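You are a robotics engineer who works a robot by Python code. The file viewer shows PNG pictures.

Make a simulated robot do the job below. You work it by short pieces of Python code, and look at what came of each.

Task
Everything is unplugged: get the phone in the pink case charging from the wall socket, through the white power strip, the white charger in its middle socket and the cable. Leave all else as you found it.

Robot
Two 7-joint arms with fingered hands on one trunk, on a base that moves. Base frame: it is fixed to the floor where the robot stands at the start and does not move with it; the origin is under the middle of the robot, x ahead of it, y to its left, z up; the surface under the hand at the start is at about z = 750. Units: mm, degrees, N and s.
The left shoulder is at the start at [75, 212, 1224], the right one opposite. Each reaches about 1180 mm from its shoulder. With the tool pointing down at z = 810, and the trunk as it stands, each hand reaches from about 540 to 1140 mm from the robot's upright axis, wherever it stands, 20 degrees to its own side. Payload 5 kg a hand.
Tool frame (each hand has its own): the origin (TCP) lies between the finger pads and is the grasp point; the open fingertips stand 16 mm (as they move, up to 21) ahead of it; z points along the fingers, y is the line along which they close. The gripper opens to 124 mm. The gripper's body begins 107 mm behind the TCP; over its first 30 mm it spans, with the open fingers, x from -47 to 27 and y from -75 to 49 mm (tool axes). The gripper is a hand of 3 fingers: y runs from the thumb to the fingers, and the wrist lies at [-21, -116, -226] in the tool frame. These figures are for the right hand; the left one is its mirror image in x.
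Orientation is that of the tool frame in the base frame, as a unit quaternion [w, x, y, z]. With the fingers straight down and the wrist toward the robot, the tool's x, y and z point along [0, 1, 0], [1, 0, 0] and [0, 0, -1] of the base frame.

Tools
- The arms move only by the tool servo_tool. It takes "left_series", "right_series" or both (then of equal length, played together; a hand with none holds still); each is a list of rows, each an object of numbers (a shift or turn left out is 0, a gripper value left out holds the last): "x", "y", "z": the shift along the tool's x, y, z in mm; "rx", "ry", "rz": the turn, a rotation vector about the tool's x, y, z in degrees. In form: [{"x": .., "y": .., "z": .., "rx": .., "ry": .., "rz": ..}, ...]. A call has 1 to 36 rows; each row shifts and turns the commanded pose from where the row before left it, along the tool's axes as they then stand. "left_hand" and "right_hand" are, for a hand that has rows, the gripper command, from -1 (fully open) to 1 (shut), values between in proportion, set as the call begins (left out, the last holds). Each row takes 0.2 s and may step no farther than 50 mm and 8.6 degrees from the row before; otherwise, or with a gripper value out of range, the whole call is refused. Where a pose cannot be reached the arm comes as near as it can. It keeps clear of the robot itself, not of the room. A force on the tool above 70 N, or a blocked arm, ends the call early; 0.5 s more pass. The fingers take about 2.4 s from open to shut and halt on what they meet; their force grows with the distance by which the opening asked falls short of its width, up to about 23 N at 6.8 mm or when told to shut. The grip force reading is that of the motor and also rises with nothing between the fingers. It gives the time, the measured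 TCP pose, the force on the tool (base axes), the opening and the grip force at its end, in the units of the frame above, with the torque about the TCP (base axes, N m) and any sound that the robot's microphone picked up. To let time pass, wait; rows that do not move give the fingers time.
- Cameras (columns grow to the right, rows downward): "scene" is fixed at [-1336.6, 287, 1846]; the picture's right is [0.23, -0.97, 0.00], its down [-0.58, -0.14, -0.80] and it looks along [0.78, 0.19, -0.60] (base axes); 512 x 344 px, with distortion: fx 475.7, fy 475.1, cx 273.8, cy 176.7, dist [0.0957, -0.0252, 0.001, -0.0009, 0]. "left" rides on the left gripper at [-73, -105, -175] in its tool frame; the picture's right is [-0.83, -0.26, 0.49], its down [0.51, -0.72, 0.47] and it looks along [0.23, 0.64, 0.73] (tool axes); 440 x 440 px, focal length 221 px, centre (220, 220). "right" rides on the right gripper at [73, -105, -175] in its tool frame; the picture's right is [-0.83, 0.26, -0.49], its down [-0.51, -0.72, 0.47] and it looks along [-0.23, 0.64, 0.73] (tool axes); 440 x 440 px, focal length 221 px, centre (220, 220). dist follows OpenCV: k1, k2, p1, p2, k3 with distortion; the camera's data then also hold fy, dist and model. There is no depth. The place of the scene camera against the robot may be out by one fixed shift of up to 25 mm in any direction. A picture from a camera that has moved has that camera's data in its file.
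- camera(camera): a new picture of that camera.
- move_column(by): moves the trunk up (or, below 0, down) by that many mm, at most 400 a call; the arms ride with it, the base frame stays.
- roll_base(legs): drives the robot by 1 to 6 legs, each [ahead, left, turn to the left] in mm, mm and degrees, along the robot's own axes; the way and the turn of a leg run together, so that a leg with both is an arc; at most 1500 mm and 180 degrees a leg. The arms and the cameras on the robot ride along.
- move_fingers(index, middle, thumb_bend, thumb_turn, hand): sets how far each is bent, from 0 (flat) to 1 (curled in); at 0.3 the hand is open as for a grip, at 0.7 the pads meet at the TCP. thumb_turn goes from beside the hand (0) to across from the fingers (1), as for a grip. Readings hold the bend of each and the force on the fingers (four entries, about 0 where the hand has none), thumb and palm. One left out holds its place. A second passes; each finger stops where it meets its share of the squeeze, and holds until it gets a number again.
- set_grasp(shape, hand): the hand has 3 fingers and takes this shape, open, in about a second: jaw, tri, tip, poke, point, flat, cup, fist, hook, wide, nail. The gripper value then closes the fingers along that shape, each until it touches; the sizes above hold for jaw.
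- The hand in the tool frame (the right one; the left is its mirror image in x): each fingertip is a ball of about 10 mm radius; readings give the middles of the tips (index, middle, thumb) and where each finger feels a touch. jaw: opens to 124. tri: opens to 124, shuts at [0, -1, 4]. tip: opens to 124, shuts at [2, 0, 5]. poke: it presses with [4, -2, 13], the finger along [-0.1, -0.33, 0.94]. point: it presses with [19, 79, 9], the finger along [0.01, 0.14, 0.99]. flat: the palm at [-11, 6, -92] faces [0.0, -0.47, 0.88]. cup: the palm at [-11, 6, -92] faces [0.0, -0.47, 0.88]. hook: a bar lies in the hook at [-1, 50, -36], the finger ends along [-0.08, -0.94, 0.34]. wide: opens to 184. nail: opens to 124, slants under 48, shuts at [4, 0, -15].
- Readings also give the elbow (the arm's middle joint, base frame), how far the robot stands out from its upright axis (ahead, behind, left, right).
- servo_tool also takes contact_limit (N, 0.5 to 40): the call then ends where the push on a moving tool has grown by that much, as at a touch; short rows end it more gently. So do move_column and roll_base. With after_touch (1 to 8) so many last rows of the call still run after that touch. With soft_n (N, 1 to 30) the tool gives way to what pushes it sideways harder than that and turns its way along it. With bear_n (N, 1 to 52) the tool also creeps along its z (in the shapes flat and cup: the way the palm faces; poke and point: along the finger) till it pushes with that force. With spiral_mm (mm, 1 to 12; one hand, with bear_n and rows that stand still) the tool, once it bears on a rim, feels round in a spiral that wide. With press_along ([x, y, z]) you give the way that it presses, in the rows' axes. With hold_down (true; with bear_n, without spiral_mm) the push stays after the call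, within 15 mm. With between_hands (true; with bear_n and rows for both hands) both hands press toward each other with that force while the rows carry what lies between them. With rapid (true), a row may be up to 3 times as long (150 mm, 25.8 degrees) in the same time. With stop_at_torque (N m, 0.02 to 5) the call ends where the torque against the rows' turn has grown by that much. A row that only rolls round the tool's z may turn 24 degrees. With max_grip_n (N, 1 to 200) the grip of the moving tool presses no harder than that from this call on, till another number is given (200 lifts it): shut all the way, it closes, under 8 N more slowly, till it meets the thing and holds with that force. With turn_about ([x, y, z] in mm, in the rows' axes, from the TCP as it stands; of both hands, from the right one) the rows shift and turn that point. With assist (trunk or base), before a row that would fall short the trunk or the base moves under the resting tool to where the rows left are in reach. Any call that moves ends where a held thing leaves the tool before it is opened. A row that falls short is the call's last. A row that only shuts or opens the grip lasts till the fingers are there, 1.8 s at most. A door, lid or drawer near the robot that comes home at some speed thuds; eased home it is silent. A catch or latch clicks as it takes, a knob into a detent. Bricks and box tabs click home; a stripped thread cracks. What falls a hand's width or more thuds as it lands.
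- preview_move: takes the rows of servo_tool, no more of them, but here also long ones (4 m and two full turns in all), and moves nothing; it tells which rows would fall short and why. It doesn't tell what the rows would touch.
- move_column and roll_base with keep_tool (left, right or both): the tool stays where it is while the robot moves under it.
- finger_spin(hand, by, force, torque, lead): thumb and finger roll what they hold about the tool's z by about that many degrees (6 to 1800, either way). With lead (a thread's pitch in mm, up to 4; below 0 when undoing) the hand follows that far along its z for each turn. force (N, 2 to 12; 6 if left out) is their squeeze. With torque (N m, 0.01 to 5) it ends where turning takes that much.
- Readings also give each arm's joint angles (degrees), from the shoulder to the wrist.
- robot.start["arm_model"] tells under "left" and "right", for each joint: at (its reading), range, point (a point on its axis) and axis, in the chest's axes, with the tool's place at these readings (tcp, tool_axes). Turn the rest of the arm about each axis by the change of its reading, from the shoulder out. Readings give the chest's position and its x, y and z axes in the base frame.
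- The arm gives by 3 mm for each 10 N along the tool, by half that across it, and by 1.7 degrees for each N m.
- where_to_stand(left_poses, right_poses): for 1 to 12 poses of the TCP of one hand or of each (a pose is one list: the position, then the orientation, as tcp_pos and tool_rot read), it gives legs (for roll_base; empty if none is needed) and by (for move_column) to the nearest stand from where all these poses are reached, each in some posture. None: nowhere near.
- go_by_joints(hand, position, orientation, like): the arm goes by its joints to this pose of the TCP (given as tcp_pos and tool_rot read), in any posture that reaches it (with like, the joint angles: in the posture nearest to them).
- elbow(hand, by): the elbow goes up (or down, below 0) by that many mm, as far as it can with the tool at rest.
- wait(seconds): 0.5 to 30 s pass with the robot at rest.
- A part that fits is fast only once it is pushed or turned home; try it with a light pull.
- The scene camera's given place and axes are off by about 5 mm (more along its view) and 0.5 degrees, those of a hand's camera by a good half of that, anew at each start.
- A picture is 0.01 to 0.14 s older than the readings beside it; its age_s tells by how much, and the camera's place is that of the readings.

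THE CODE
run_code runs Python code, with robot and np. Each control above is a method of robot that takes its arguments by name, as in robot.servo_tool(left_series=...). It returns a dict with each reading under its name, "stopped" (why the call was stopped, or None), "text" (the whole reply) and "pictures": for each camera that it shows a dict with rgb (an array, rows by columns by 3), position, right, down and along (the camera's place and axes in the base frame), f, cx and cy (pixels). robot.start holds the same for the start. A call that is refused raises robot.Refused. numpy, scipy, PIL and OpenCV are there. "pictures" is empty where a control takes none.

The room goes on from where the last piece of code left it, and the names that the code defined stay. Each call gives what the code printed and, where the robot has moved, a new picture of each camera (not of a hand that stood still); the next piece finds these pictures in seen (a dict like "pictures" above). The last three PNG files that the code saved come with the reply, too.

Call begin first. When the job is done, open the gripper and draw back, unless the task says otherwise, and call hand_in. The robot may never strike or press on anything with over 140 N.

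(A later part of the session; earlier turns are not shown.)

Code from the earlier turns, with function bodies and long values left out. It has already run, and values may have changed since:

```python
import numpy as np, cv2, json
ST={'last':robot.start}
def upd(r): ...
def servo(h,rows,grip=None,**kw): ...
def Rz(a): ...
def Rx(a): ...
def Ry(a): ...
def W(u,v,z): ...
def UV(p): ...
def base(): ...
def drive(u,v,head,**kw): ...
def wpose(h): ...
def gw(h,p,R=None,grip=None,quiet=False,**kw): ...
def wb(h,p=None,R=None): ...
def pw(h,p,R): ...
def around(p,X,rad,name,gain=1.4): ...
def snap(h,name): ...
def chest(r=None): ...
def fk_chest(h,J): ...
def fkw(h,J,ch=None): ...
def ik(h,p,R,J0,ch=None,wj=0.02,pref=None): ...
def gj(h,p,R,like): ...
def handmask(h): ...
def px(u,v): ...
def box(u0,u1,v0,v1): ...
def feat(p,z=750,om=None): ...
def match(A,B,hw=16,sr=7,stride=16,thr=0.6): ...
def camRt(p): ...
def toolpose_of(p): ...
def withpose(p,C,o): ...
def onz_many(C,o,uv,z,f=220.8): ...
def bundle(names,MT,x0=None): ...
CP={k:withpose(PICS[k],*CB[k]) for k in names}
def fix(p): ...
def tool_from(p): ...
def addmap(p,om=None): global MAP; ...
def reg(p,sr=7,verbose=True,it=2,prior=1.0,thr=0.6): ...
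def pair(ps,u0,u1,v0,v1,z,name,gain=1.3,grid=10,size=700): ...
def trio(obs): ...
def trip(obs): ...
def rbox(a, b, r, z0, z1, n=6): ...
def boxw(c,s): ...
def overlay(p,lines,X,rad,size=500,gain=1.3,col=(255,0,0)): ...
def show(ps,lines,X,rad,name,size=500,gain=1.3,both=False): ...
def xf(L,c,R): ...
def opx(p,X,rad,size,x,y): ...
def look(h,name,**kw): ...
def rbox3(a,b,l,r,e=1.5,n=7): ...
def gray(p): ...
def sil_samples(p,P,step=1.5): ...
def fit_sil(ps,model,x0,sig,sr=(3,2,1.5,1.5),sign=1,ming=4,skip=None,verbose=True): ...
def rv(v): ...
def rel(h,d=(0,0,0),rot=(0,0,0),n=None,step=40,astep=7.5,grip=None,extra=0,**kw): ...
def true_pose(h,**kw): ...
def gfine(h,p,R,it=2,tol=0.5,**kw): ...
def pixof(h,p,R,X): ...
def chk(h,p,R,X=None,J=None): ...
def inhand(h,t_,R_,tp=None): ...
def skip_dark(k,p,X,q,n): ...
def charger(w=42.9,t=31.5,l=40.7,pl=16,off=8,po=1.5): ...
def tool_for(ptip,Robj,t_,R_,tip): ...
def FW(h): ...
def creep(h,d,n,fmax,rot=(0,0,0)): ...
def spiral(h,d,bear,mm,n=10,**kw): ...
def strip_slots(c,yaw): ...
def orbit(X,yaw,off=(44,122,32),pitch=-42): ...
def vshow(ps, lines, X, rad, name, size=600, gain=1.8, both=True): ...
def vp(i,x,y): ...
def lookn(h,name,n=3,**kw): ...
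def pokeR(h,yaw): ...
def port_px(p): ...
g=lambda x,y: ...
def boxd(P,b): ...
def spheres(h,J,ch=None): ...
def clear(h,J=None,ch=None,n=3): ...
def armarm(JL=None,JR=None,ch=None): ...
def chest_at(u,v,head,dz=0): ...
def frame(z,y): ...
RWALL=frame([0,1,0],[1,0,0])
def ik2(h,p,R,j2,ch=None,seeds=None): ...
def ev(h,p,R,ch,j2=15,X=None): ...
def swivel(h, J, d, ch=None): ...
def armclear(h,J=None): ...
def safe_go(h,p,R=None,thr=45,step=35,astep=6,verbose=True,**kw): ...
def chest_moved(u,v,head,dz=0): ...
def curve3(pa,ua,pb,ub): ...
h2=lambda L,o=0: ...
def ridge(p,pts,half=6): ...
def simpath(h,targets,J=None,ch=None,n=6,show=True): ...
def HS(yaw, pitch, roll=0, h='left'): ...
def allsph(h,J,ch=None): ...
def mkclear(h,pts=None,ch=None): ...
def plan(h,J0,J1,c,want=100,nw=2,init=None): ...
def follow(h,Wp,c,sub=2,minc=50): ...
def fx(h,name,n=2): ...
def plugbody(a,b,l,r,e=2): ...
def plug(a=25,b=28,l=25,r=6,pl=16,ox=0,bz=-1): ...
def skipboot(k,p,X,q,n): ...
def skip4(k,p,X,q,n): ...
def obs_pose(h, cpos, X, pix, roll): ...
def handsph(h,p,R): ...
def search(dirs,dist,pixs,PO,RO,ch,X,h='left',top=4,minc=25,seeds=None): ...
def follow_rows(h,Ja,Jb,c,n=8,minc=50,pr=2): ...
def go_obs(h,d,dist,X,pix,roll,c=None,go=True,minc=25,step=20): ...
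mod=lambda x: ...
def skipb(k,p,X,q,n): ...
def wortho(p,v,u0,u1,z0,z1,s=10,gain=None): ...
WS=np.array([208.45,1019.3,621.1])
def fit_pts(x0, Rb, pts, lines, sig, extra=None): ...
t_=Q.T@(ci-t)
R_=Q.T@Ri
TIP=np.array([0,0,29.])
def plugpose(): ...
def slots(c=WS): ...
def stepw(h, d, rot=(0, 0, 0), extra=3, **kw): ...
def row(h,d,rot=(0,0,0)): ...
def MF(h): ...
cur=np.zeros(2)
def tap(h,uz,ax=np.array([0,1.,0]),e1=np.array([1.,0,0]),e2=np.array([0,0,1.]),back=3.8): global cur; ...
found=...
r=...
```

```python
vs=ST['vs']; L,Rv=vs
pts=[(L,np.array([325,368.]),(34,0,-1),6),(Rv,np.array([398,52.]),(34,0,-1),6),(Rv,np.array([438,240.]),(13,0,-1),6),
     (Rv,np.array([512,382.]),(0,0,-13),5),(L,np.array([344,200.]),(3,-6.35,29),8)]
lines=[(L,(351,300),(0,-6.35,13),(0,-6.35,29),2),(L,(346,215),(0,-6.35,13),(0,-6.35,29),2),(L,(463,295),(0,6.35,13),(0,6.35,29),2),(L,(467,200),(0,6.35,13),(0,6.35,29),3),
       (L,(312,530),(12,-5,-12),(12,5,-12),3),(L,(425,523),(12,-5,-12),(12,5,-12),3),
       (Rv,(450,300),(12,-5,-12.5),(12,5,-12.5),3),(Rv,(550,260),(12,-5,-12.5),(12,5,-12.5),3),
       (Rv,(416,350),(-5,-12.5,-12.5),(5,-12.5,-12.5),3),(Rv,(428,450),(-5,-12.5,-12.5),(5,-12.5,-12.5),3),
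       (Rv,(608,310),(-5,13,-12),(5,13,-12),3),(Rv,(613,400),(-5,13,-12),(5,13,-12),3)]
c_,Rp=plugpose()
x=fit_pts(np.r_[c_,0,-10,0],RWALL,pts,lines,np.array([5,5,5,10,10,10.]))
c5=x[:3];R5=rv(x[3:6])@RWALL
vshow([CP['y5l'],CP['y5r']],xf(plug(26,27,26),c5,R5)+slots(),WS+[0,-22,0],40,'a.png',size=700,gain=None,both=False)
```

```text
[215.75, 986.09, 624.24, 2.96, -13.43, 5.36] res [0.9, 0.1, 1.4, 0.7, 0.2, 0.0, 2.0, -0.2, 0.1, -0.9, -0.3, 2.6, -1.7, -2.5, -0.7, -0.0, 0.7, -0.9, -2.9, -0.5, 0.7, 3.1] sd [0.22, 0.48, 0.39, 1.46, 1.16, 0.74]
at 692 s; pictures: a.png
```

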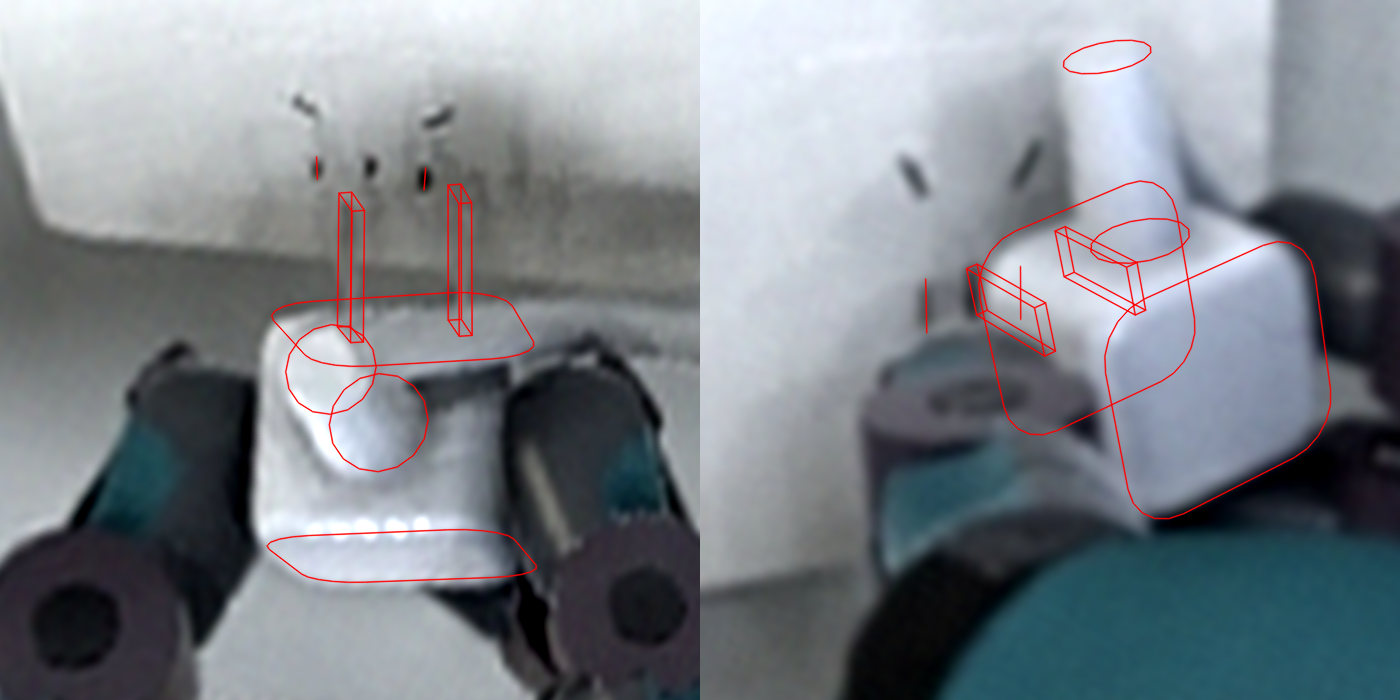

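```python
def setin(c,R,pic=None):
    global t_,R_
    p,Q=wpose('right') if pic is None else tool_from(pic)
    t_=Q.T@(c-p); R_=Q.T@R
setin(c5-[0.6,0,0],rv([2.5,-12.5,5.4])@RWALL,CP['y5r'])
p,R=tool_for(WS+[0,-12,0],RWALL,t_,R_,TIP); print(p,R)
stepw('right',(0,-5,0))
r=gw('right',p,R,step=4,astep=2)
r=rel('right',(0,0,0),extra=3); print(r['right_width'])
a=fx('left','y6l',6); b=fx('right','y6r',6)
c_,Rp=plugpose(); print(c_,c_+Rp@TIP)
vshow([CP['y6l'],CP['y6r']],xf(plug(26,27,26),c_,Rp)+slots(),WS+[0,-28,3],38,'a.png',size=700,gain=None)
```

```text
[204.91 971.63 616.59] [[ 0.33  0.94  0.12]
 [-0.05 -0.11  0.99]
 [ 0.94 -0.33  0.01]]
[213.6  974.57 620.4 ] F [-1.7  -0.54 -1.5 ] M [0.01, 0.03, 0.02] 9.2  
right uvz [205.18 971.72 615.4 ] F [-0.4   0.36 -0.1 ] M [-0.0, 0.04, -0.01] w 9.2 g 22.5 stop: None
    err [ 0.27  0.1  -1.19] [ 0.29 -0.24 -0.02] J [57.0, -1.6, -53.8, 58.2, 114.8, 57.9, 25.6] elbow [175.45 355.01 767.7 ]
9.2
[208.67 978.39 619.96] [ 208.62 1007.39  620.03]
at 696 s; pictures: scene, right, a.png
```

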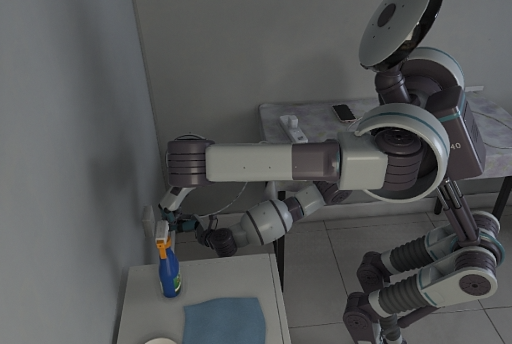

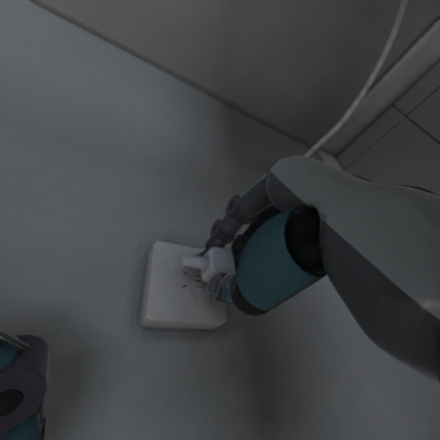

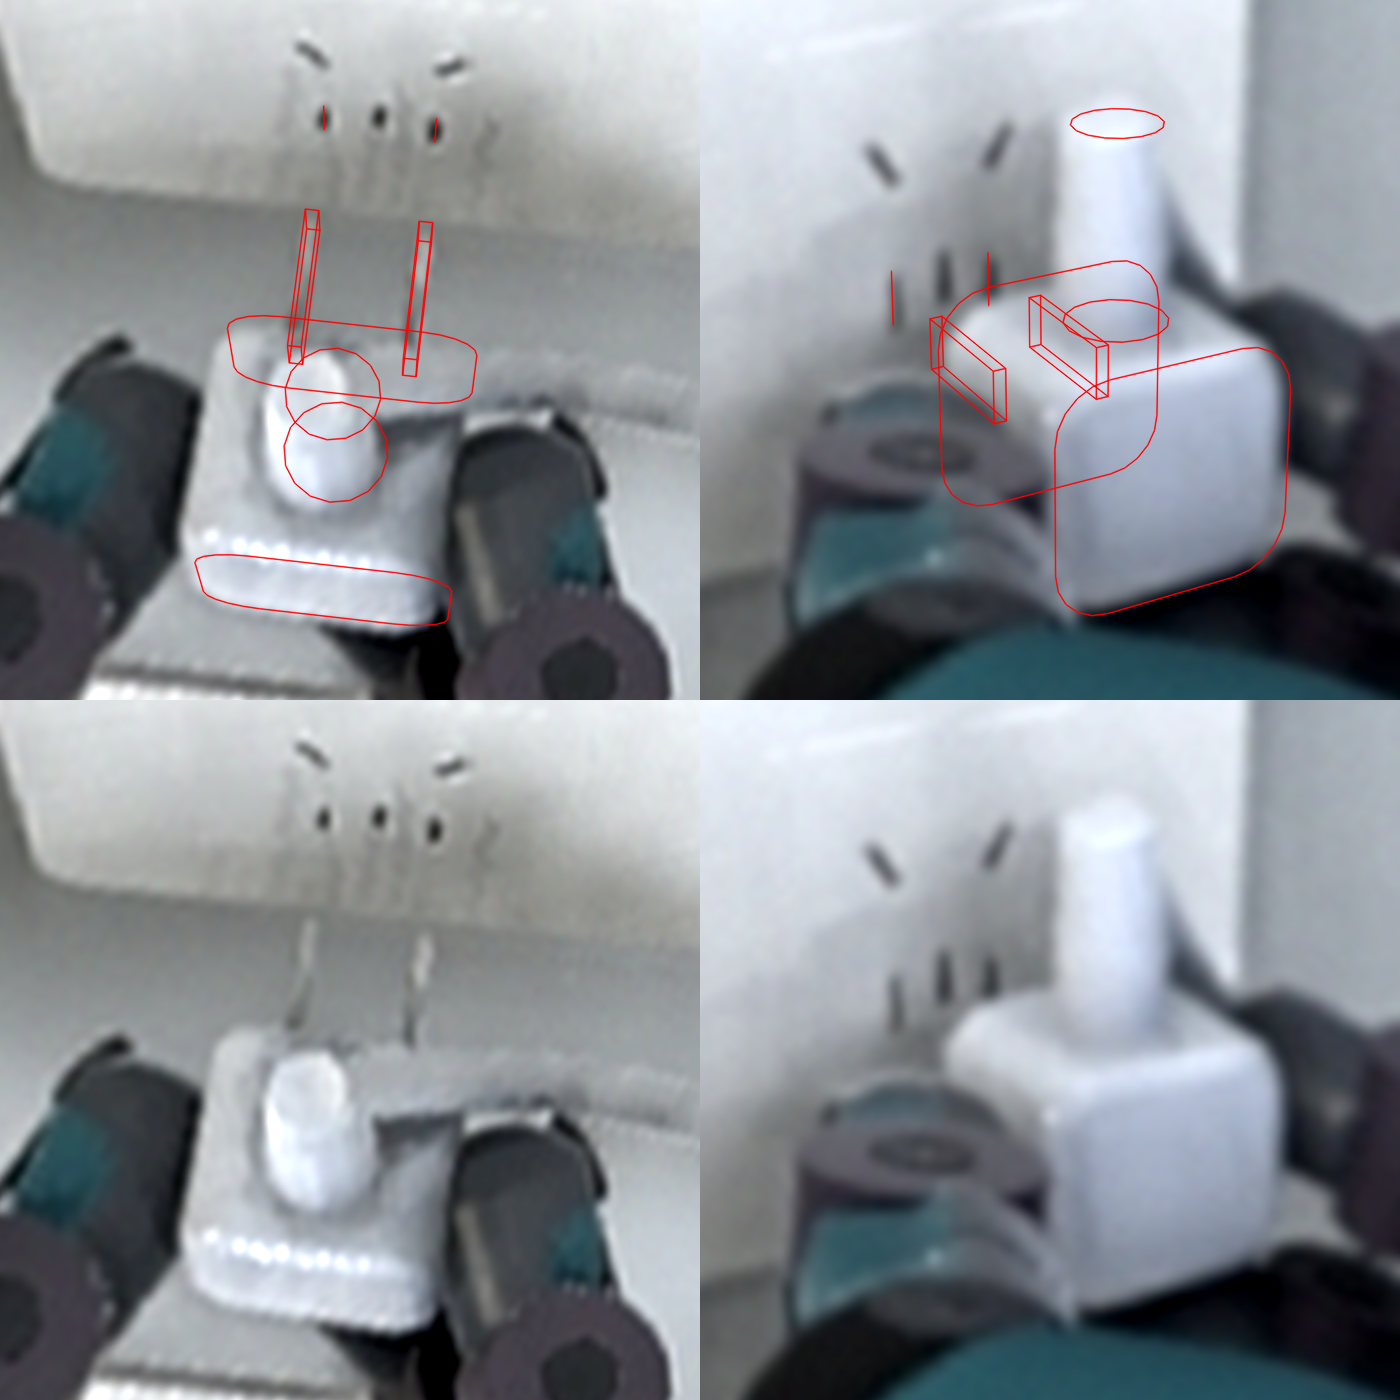

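```python
c_,Rp=plugpose()
setin(c_+[-0.3,0,0.3],rv([0,-2.3,0])@Rp)
TOP=np.array([3.15,0,29.])
Rt=rv([-7,0,0])@RWALL
p,R=tool_for(WS+[0,-4,1.0],Rt,t_,R_,TOP); print(p,R)
r=gw('right',p,R,step=4,astep=2)
r=rel('right',(0,0,0),extra=3); print(r['right_width'],MF('right'))
a=fx('left','y7l',6); b=fx('right','y7r',4)
c_,Rp=plugpose(); print(c_,c_+Rp@TOP)
vshow([CP['y7l'],CP['y7r']],xf(plug(26,27,26),c_,Rp)+slots(),WS+[0,-15,3],30,'a.png',size=700,gain=None)
```

```text
[205.02 978.94 618.67] [[ 0.37  0.92  0.12]
 [ 0.06 -0.16  0.99]
 [ 0.93 -0.36 -0.11]]
right uvz [204.69 978.42 619.5 ] F [-0.07 -0.19 -2.3 ] M [-0.01, 0.05, 0.04] w 9.2 g 22.6 stop: None
    err [-0.33 -0.52  0.83] [-0.04  0.01 -0.02] J [58.4, -0.7, -54.3, 62.5, 127.3, 60.2, 13.8] elbow [184.73 357.   772.8 ]
8.8 [-0.08 -0.17 -0.33]
[207.97 985.78 623.33] [ 207.98 1014.94  622.9 ]
at 698 s; pictures: scene, right, a.png
```

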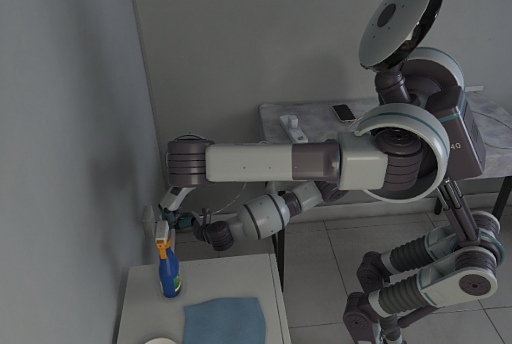

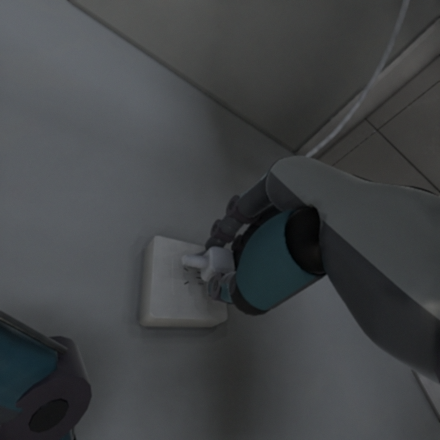

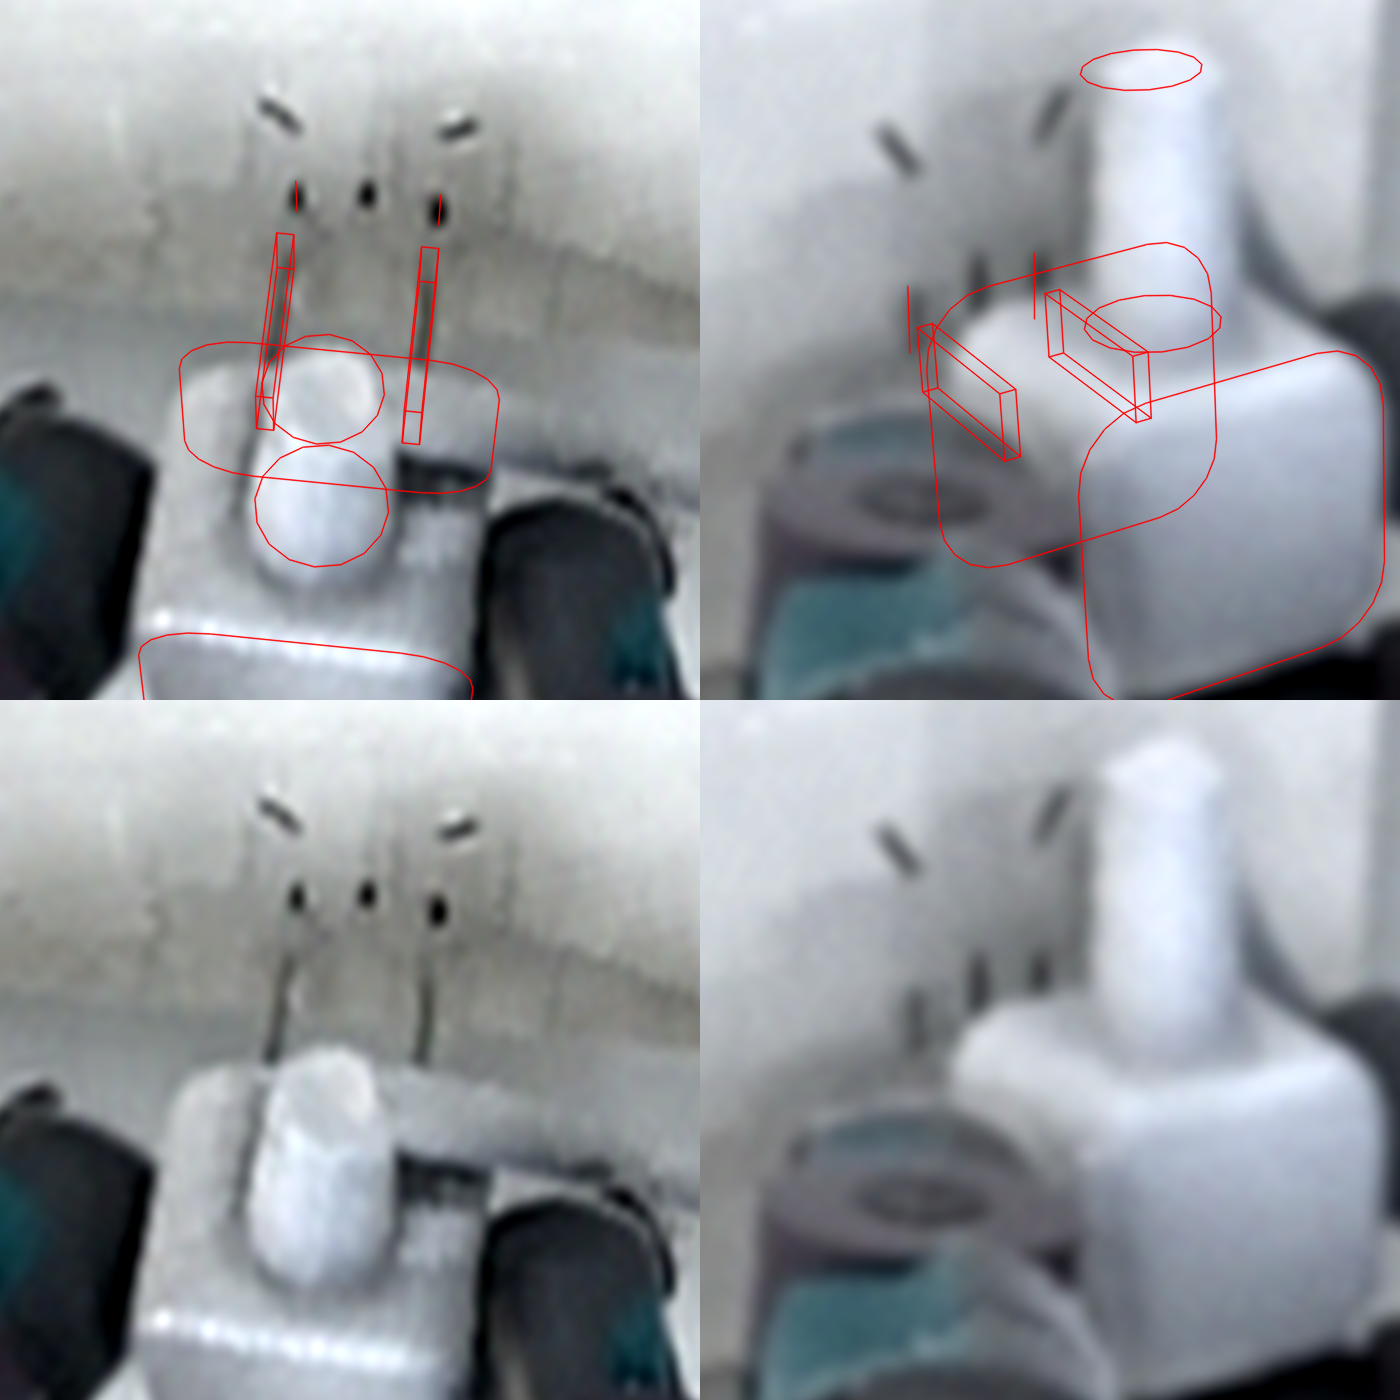

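```python
def stepm(h,d,rot=(0,0,0),extra=5,**kw):
    r=servo(h,[row(h,d,rot)]+[{}]*extra,**kw); F=MF(h)
    print(wpose(h)[0],'F',F,'M',np.round(UV(r[h+'_moment']),2).tolist(),r[h+'_width'],r['stopped'] or '',r.get('sound',''))
    return F
print(FW('left'))
F=stepm('right',(0,2,0))
for i in range(10):
    F=stepm('right',(0,0.7,0))
    if F[1]<-2.6: break
print(FW('left'))
def lv(name,rad=20,n=5,prev=None):
    fx('left',name,n)
    vshow([CP[k] for k in ([prev] if prev else [])+[name]],[],WS+[0,-9,2],rad,'a.png',size=600,gain=None,both=False)
lv('y8l',prev='y7l')
```

```text
[ 0.03  0.09 -1.3 ]
[204.71 979.9  619.6 ] F [ 0.08  0.08 -0.62] M [-0.01, 0.01, 0.01] 8.8  
[204.8  979.87 619.6 ] F [ 0.26 -0.14 -0.66] M [-0.01, 0.04, 0.04] 8.4  
[205.2  981.53 619.  ] F [ 0.04  0.09 -0.67] M [-0.01, 0.03, 0.01] 8.4  
[204.76 982.34 620.1 ] F [-0.05 -0.24 -0.36] M [0.01, 0.02, 0.04] 8.4  
[204.72 982.24 620.1 ] F [-0.14 -0.21 -0.63] M [0.0, 0.04, -0.01] 8.4  
[204.51 984.24 618.8 ] F [ 0.32  0.18 -0.44] M [-0.0, 0.05, 0.04] 8.4  
[203.95 985.62 619.5 ] F [-0.14 -0.03 -0.65] M [0.05, 0.01, 0.01] 8.4  
[205.52 985.25 619.4 ] F [-0.31 -2.36 -0.9 ] M [-0.03, 0.03, 0.04] 8.4  
[205.56 985.35 619.5 ] F [-0.26 -2.9  -0.63] M [0.0, 0.01, 0.05] 8.5  
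[ 0.46  0.36 -0.2 ]
at 710 s; pictures: scene, right, a.png
```

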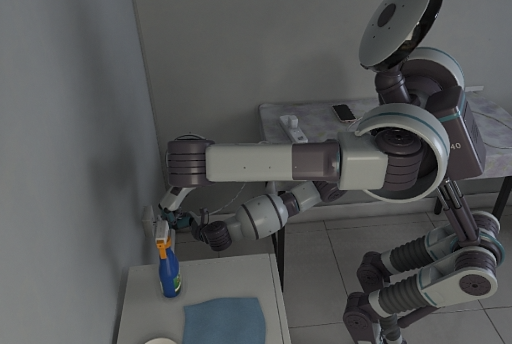

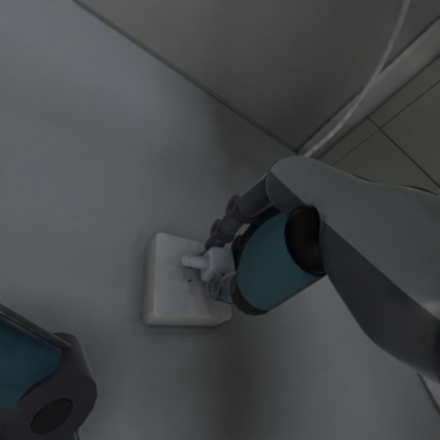

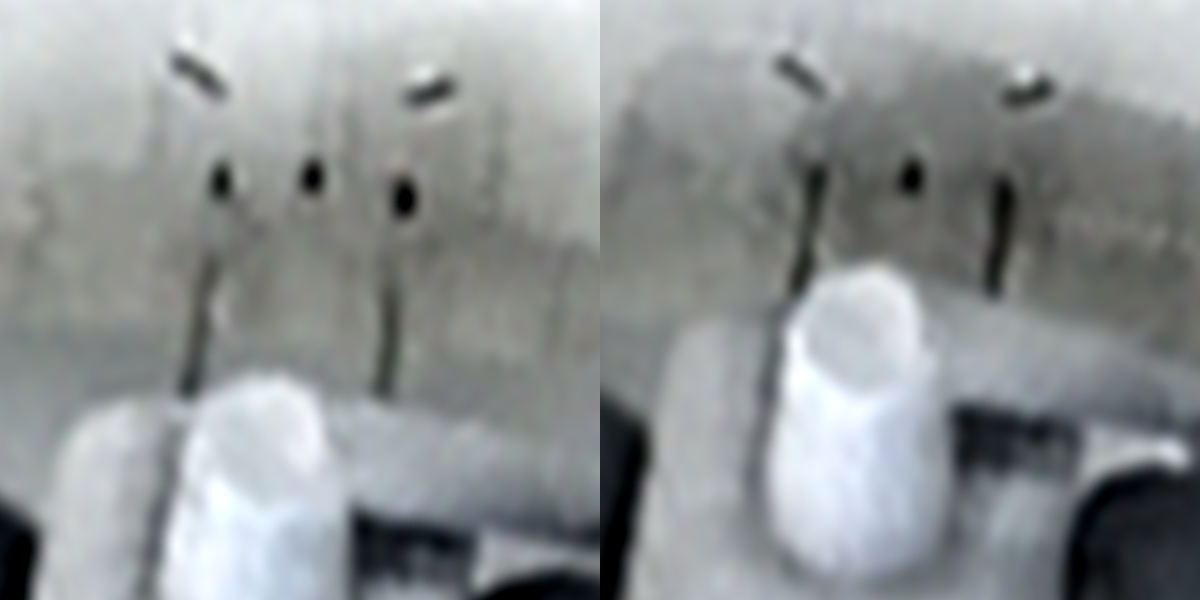

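```python
F=stepm('right',(0,0.5,0))
for i in range(7):
    F=stepm('right',(0,0,0.7))
    if F[1]>-1.5: break
lv('y9l',prev='y8l')
```

```text
[205.56 985.35 619.5 ] F [-0.28 -2.55 -0.54] M [-0.01, -0.01, 0.03] 8.5  
[205.56 985.35 619.4 ] F [ 0.01 -2.8  -0.7 ] M [-0.01, -0.04, 0.04] 8.7  
[205.69 985.41 619.7 ] F [-0.56 -4.95 -1.61] M [-0.05, -0.03, 0.05] 9.0  
[204.16 985.33 620.2 ] F [-0.7  -4.78 -0.87] M [-0.06, 0.06, 0.06] 8.6  
[204.34 985.8  621.4 ] F [ 0.94 -0.48 -1.9 ] M [-0.04, 0.05, -0.04] 8.6
at 716 s; pictures: scene, a.png
```

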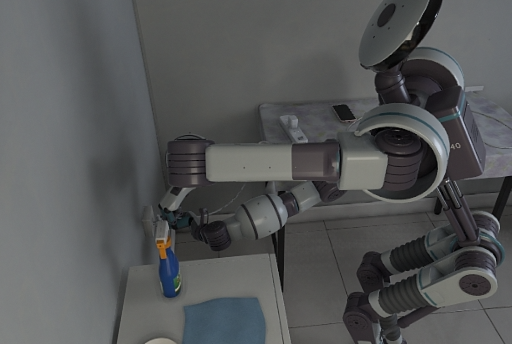

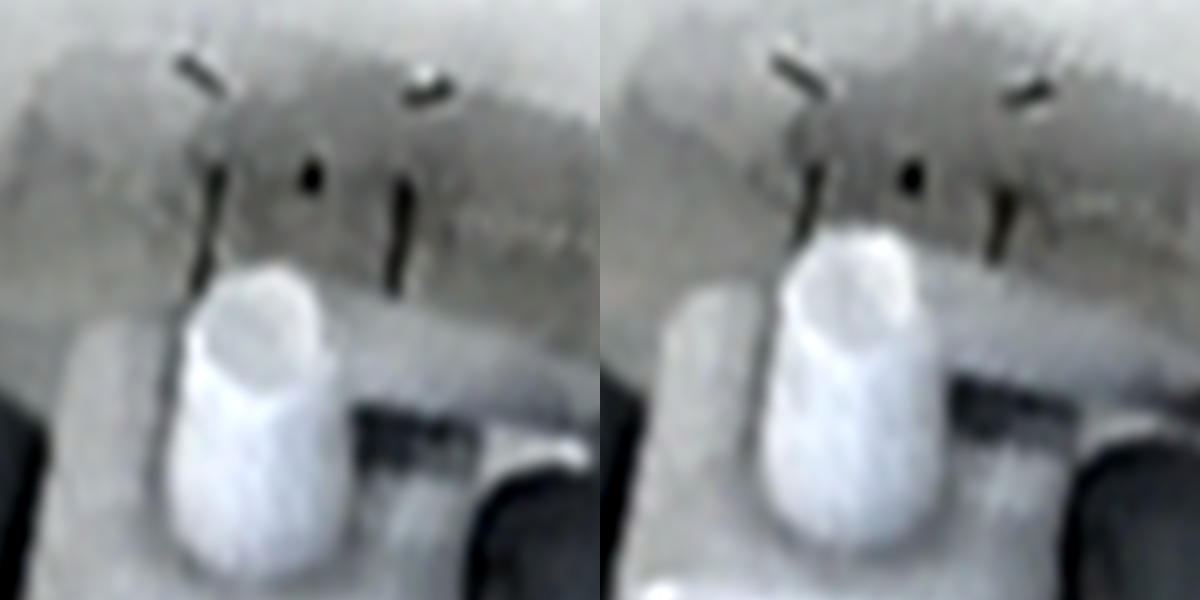

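```python
def about(h,X,rot,d=(0,0,0),**kw):
    p,R=wpose(h); X=np.array(X,float)
    return stepm(h,rv(rot)@(p-X)+X-p+np.array(d,float),rot,**kw)
for i in range(3):
    about('right',WS,(2.2,0,0),(0,0.7,0))
for i in range(5):
    F=stepm('right',(0,1.0,0))
    if F[1]<-7: break
lv('y10l',prev='y9l',rad=28)
```

```text
[203.91 987.24 619.9 ] F [ 0.33 -0.74 -1.99] M [-0.0, -0.03, 0.0] 8.5  
[204.01 987.2  618.4 ] F [ 0.08 -2.83 -1.92] M [-0.03, 0.0, 0.01] 8.5  
[204.51 988.83 618.  ] F [-0.19 -3.72 -2.57] M [-0.04, -0.05, 0.04] 8.7  
[204.58 989.02 618.  ] F [-0.32 -5.04 -2.57] M [-0.05, -0.11, 0.06] 9.2  
[204.11 989.19 616.9 ] F [-0.3  -5.96 -2.47] M [-0.02, -0.0, 0.04] 8.9  
[204.   989.77 616.4 ] F [-1.01 -6.88 -2.8 ] M [-0.06, 0.01, 0.04] 8.4  
[204.15 989.6  617.2 ] F [-0.9  -7.49 -2.6 ] M [-0.02, 0.02, 0.03] 8.4
at 725 s; pictures: scene, right, a.png
```

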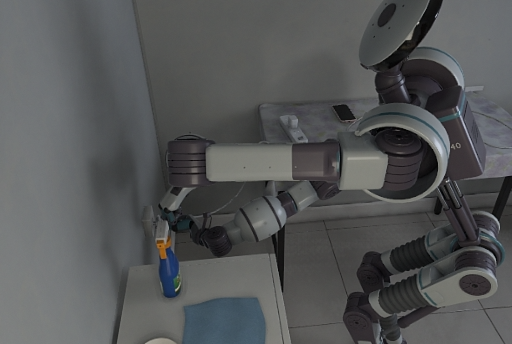

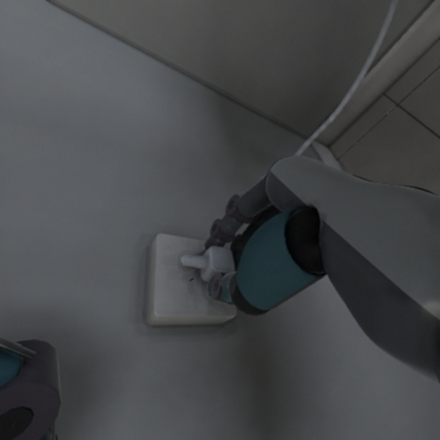

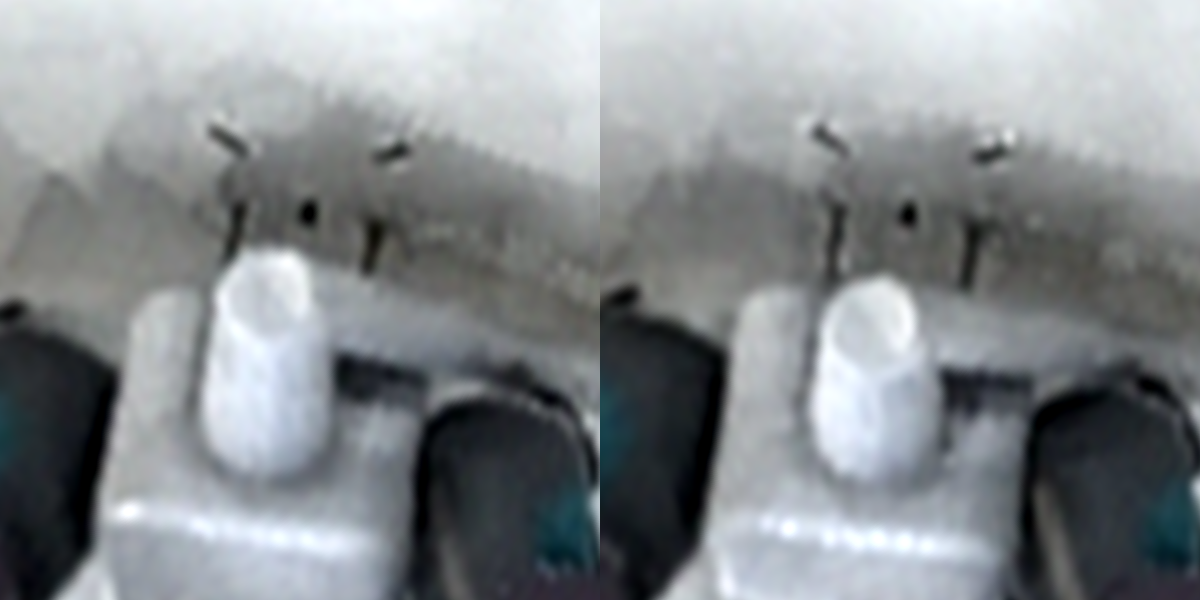

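```python
F=stepm('right',(0,0.8,-1.2))
for i in range(8):
    F=stepm('right',(np.clip(F[0]*0.3,-0.5,0.5),1.5,np.clip((F[2]+0.6)*0.25,-0.6,0.6)),extra=4)
    if F[1]<-17 or ST['last']['right_width']<6: break
r=ST['last']; print(r['right_fingertips'],r['right_finger forces'])
lv('y11l',prev='y10l',rad=32)
fx('right','y11r',3); vshow([CP['y7r'],CP['y11r']],[],WS+[0,-18,3],40,'b.png',size=500,gain=None,both=False)
```

```text
[204.73 990.88 616.7 ] F [-1.15 -9.13 -0.97] M [-0.01, -0.02, 0.05] 8.4  
[203.98 991.16 616.4 ] F [ -0.78 -11.08  -0.58] M [0.04, 0.02, 0.01] 8.4  
[203.88 991.73 616.5 ] F [  0.5  -13.88  -0.83] M [0.02, -0.02, -0.01] 8.4  
[204.18 993.97 616.1 ] F [  0.34 -13.13  -1.62] M [0.03, -0.02, 0.0] 8.3  
[204.16 995.36 616.1 ] F [  0.75 -14.07  -1.47] M [0.03, -0.0, 0.01] 8.3  
[203.69 994.68 616.8 ] F [  0.33 -14.34   0.18] M [0.06, 0.03, 0.08] 8.4  
[205.28 996.65 616.3 ] F [ -0.88 -17.74  -0.37] M [0.05, -0.01, 0.06] 8.5  
[[14.9, 20.2, 6.9], [-13.5, 10.5, 4.8], [-2.5, -18.2, 2.7]] [20.6, 13.5, 0.0, 0.1, 26.6, 0.0]
at 736 s; pictures: scene, right, a.png, b.png
```

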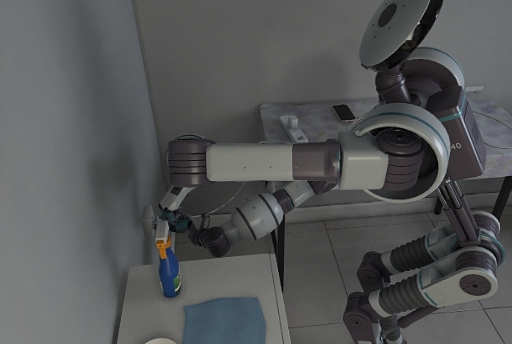

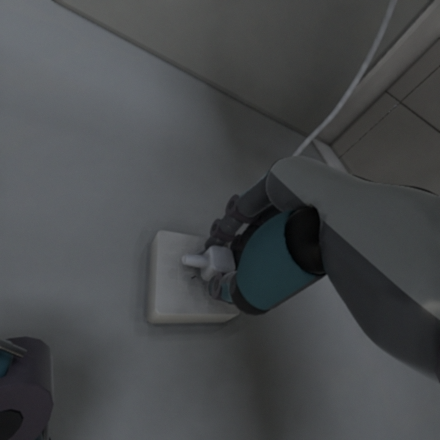

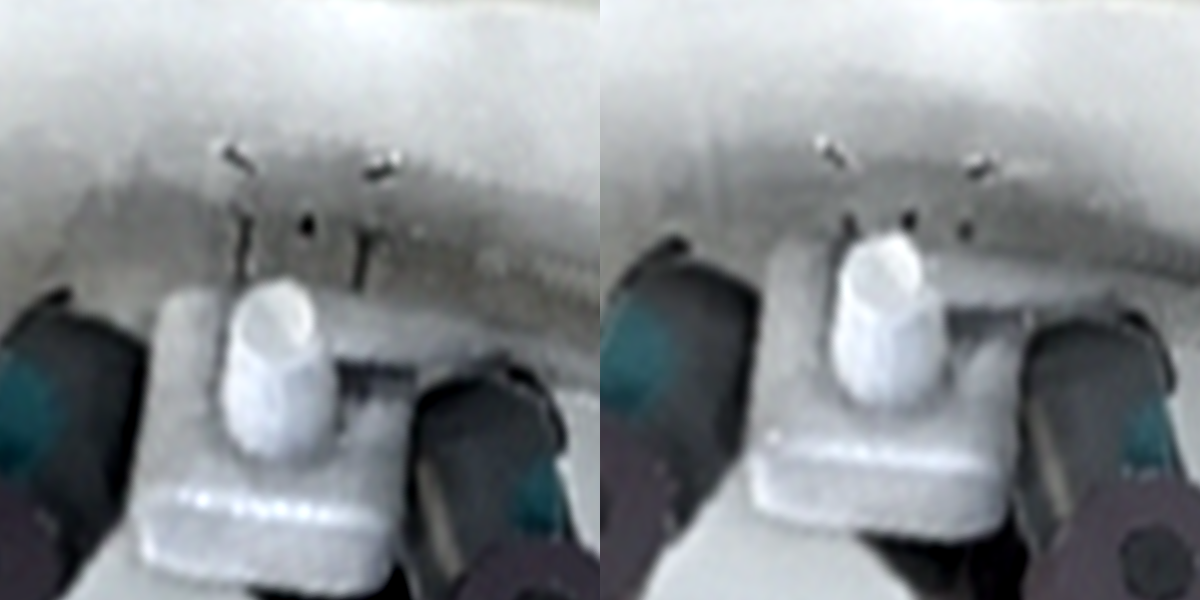

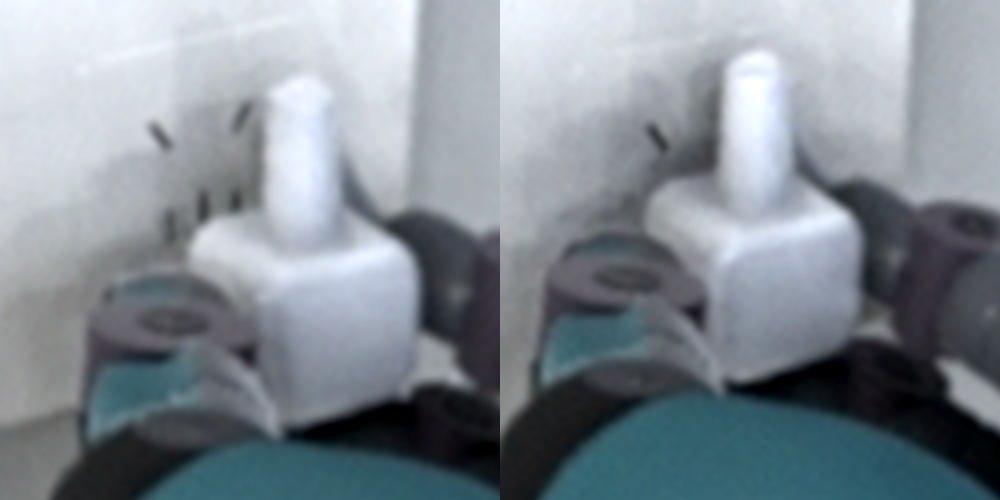

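```python
for i in range(8):
    F=stepm('right',(np.clip(F[0]*0.3,-0.5,0.5),1.5,np.clip((F[2]+0.6)*0.25,-0.6,0.6)),extra=4)
    if F[1]<-27 or ST['last']['right_width']<6: break
r=ST['last']; print(r['right_fingertips'],r['right_finger forces'],r['right_touch'])
fx('left','y12l',5);fx('right','y12r',3)
home=xf(plug(26,27,26),WS+[0,-13,0],RWALL)
vshow([CP['y12l'],CP['y12r']],home,WS+[0,-14,3],38,'a.png',size=600,gain=None)
```

```text
[205.26 996.88 616.3 ] F [  0.1  -19.95  -0.13] M [0.12, 0.04, 0.03] 8.6  
[204.5  996.84 616.3 ] F [ -0.64 -21.91  -0.91] M [0.11, -0.02, 0.03] 8.7  
[204.45 997.28 616.2 ] F [ -0.31 -25.17   0.13] M [0.13, 0.01, 0.02] 8.9  
[203.87 998.03 616.  ] F [ -0.08 -27.5    0.57] M [0.14, -0.01, -0.01] 9.0  
[[14.9, 20.2, 6.9], [-13.6, 10.5, 3.8], [-3.0, -16.6, 3.2]] [21.6, 12.8, 0.0, 0.0, 27.5, 0.0] [[13.5, 15.7, 5.1], [-6.0, 6.6, 6.6], [0.9, -9.9, 4.5]]
at 741 s; pictures: scene, a.png
```

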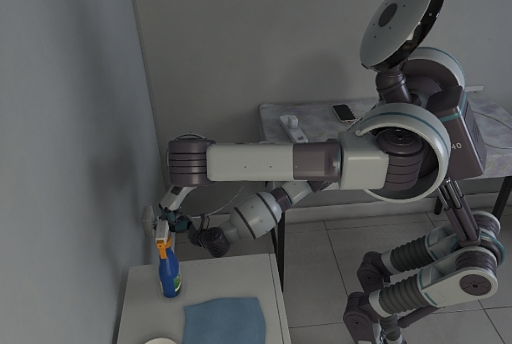

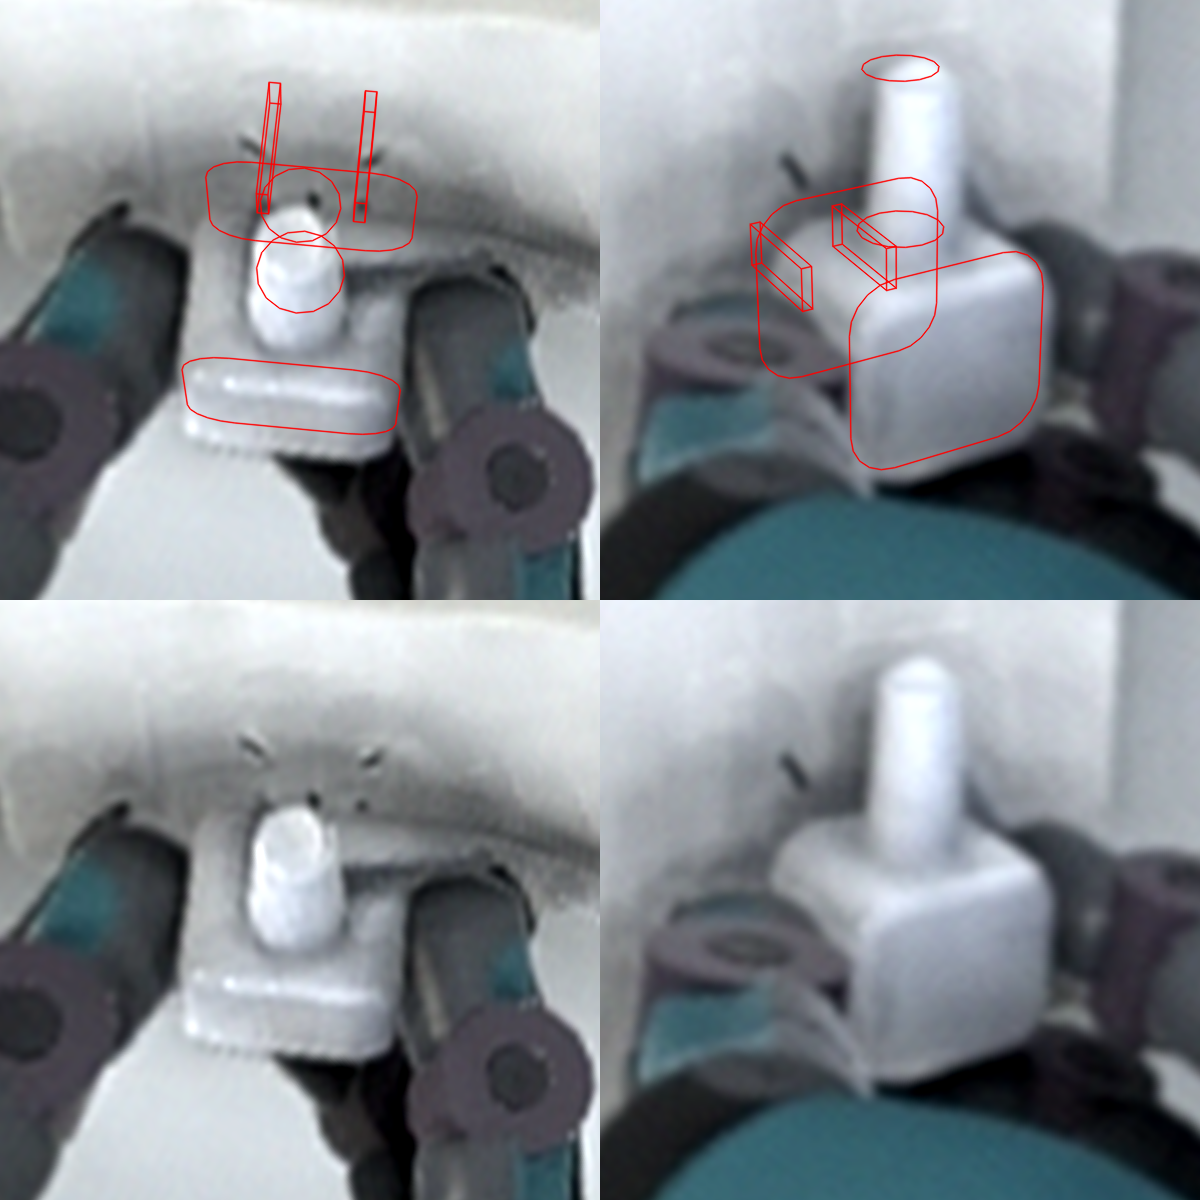

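```python
for i in range(7):
    F=stepm('right',(np.clip(F[0]*0.3,-0.5,0.5),1.5,np.clip((F[2]+0.6)*0.25,-0.6,0.6)),extra=4)
    if F[1]<-37 or ST['last']['right_width']<6: break
r=ST['last']; print(r['right_fingertips'],r['right_finger forces'],r['right_touch'])
fx('left','y13l',5);fx('right','y13r',3)
vshow([CP['y13l'],CP['y13r']],home,WS+[0,-14,3],38,'a.png',size=600,gain=None)
```

```text
[203.95 998.53 616.1 ] F [  0.26 -29.4   -0.43] M [0.13, -0.04, -0.04] 9.0  
[ 204.68 1000.5   615.6 ] F [ -0.96 -29.34  -0.6 ] M [0.09, -0.03, -0.11] 9.1  
[ 204.7  1000.82  615.6 ] F [ -1.39 -31.8   -0.74] M [0.09, -0.0, -0.2] 9.1  
[ 204.46 1001.33  615.1 ] F [ -1.16 -34.48  -0.32] M [0.14, -0.05, -0.27] 9.1  
[ 204.27 1001.4   615.1 ] F [ -0.11 -37.39  -0.44] M [0.18, 0.03, -0.29] 9.1  
[[15.0, 20.4, 6.6], [-13.6, 10.5, 3.8], [-3.0, -16.6, 3.2]] [21.8, 13.4, 0.0, 0.0, 29.2, 0.1] [[13.3, 15.3, 6.6], [-6.7, 6.6, 6.9], [-0.2, -10.9, 4.4]]
at 746 s; pictures: scene, a.png
```

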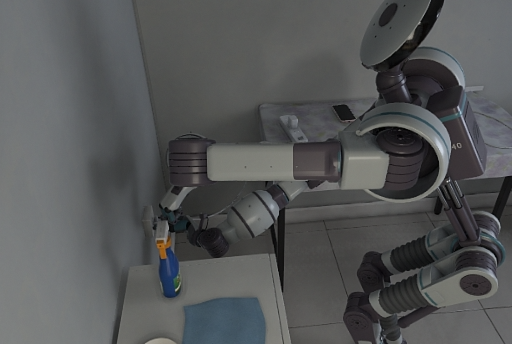

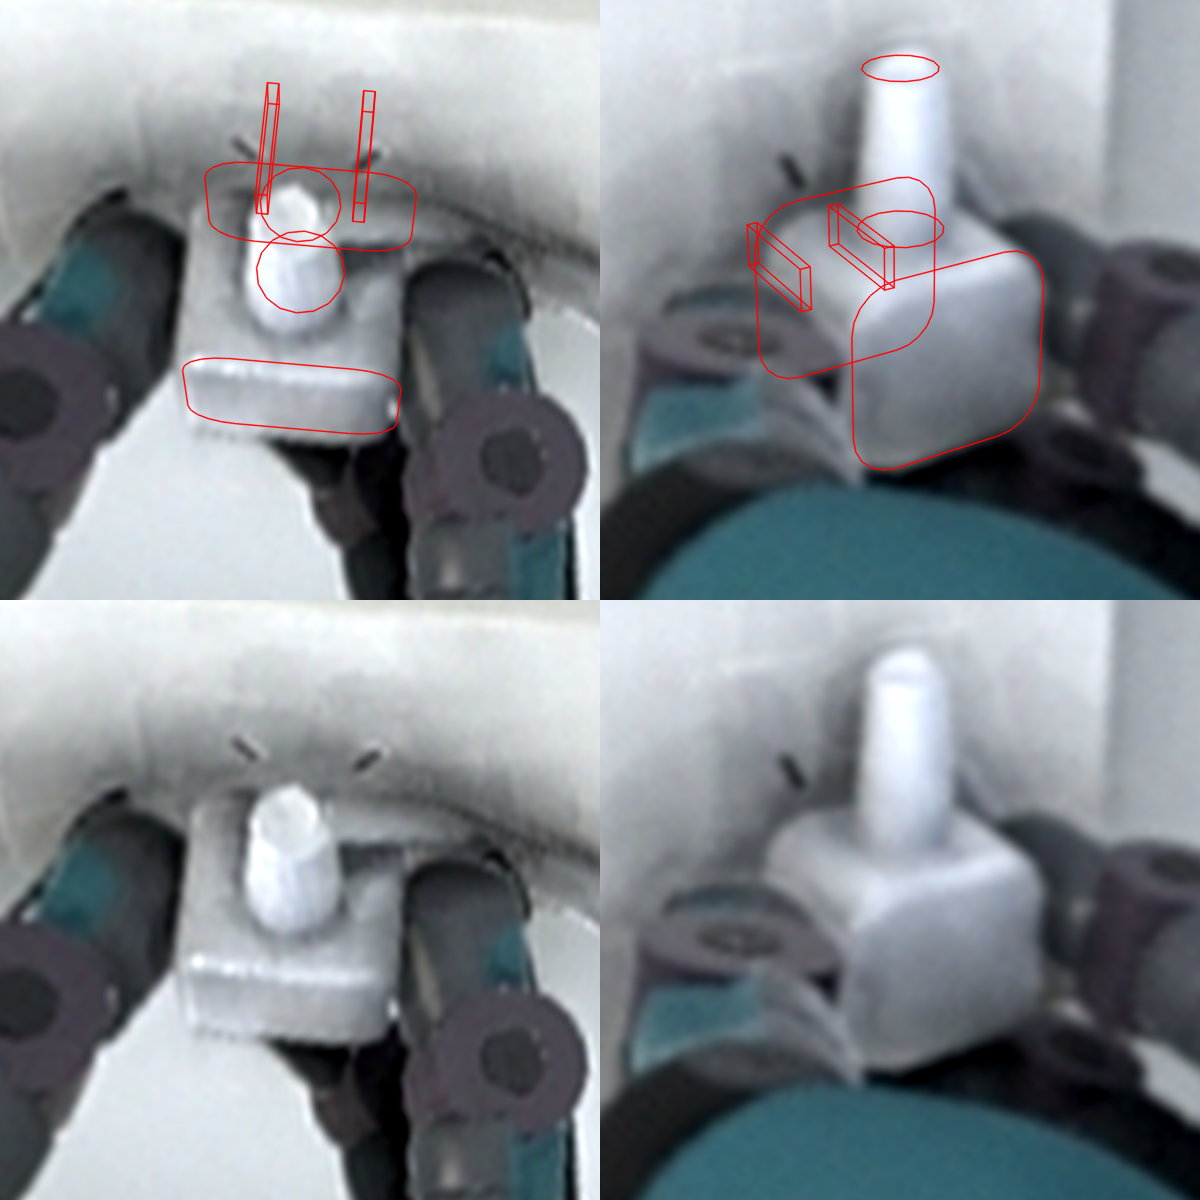

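```python
F=stepm('right',(0,-6,0),extra=4)
for i in range(10):
    F=stepm('right',(np.clip(F[0]*0.3,-0.5,0.5),-min(3,max(0.8,-F[1]*0.3)),np.clip((F[2]+0.6)*0.25,-0.6,0.6)),extra=4)
    if F[1]>-3: break
r=servo('right',[{}]*6,0.15); print(r['right_width'],r['right_fingertips'],FW('right'),r.get('sound',''))
r=rel('right',(0,-40,0),step=8,extra=2,contact_limit=6); print(r['stopped'],wpose('right')[0],FW('right'))
fx('left','y14l',5);fx('right','y14r',3)
vshow([CP['y14l'],CP['y14r']],home,WS+[0,-14,3],45,'a.png',size=600,gain=None)
```

```text
[ 204.2  1001.21  615.1 ] F [  1.33 -25.33   0.36] M [0.12, 0.01, -0.26] 9.0  
[ 204.23 1000.99  615.1 ] F [  1.16 -18.69  -0.82] M [0.09, -0.03, -0.25] 8.9  
[203.87 999.74 615.8 ] F [  0.5  -11.13  -1.68] M [0.03, -0.04, -0.13] 9.0  
[203.8  999.55 615.8 ] F [ 1.15 -5.61 -2.13] M [0.05, -0.03, -0.14] 8.5  
[203.82 999.33 615.8 ] F [ 1.55 -0.99 -0.69] M [0.08, -0.02, -0.07] 8.4  
53.0 [[11.8, 35.8, 5.3], [-12.0, 36.7, 5.2], [-0.4, -37.2, 3.6]] [-0.52 -3.97  0.6 ] 
None [202.78 960.67 616.6 ] [-0.49  0.4   0.2 ]
at 756 s; pictures: scene, right, a.png
```

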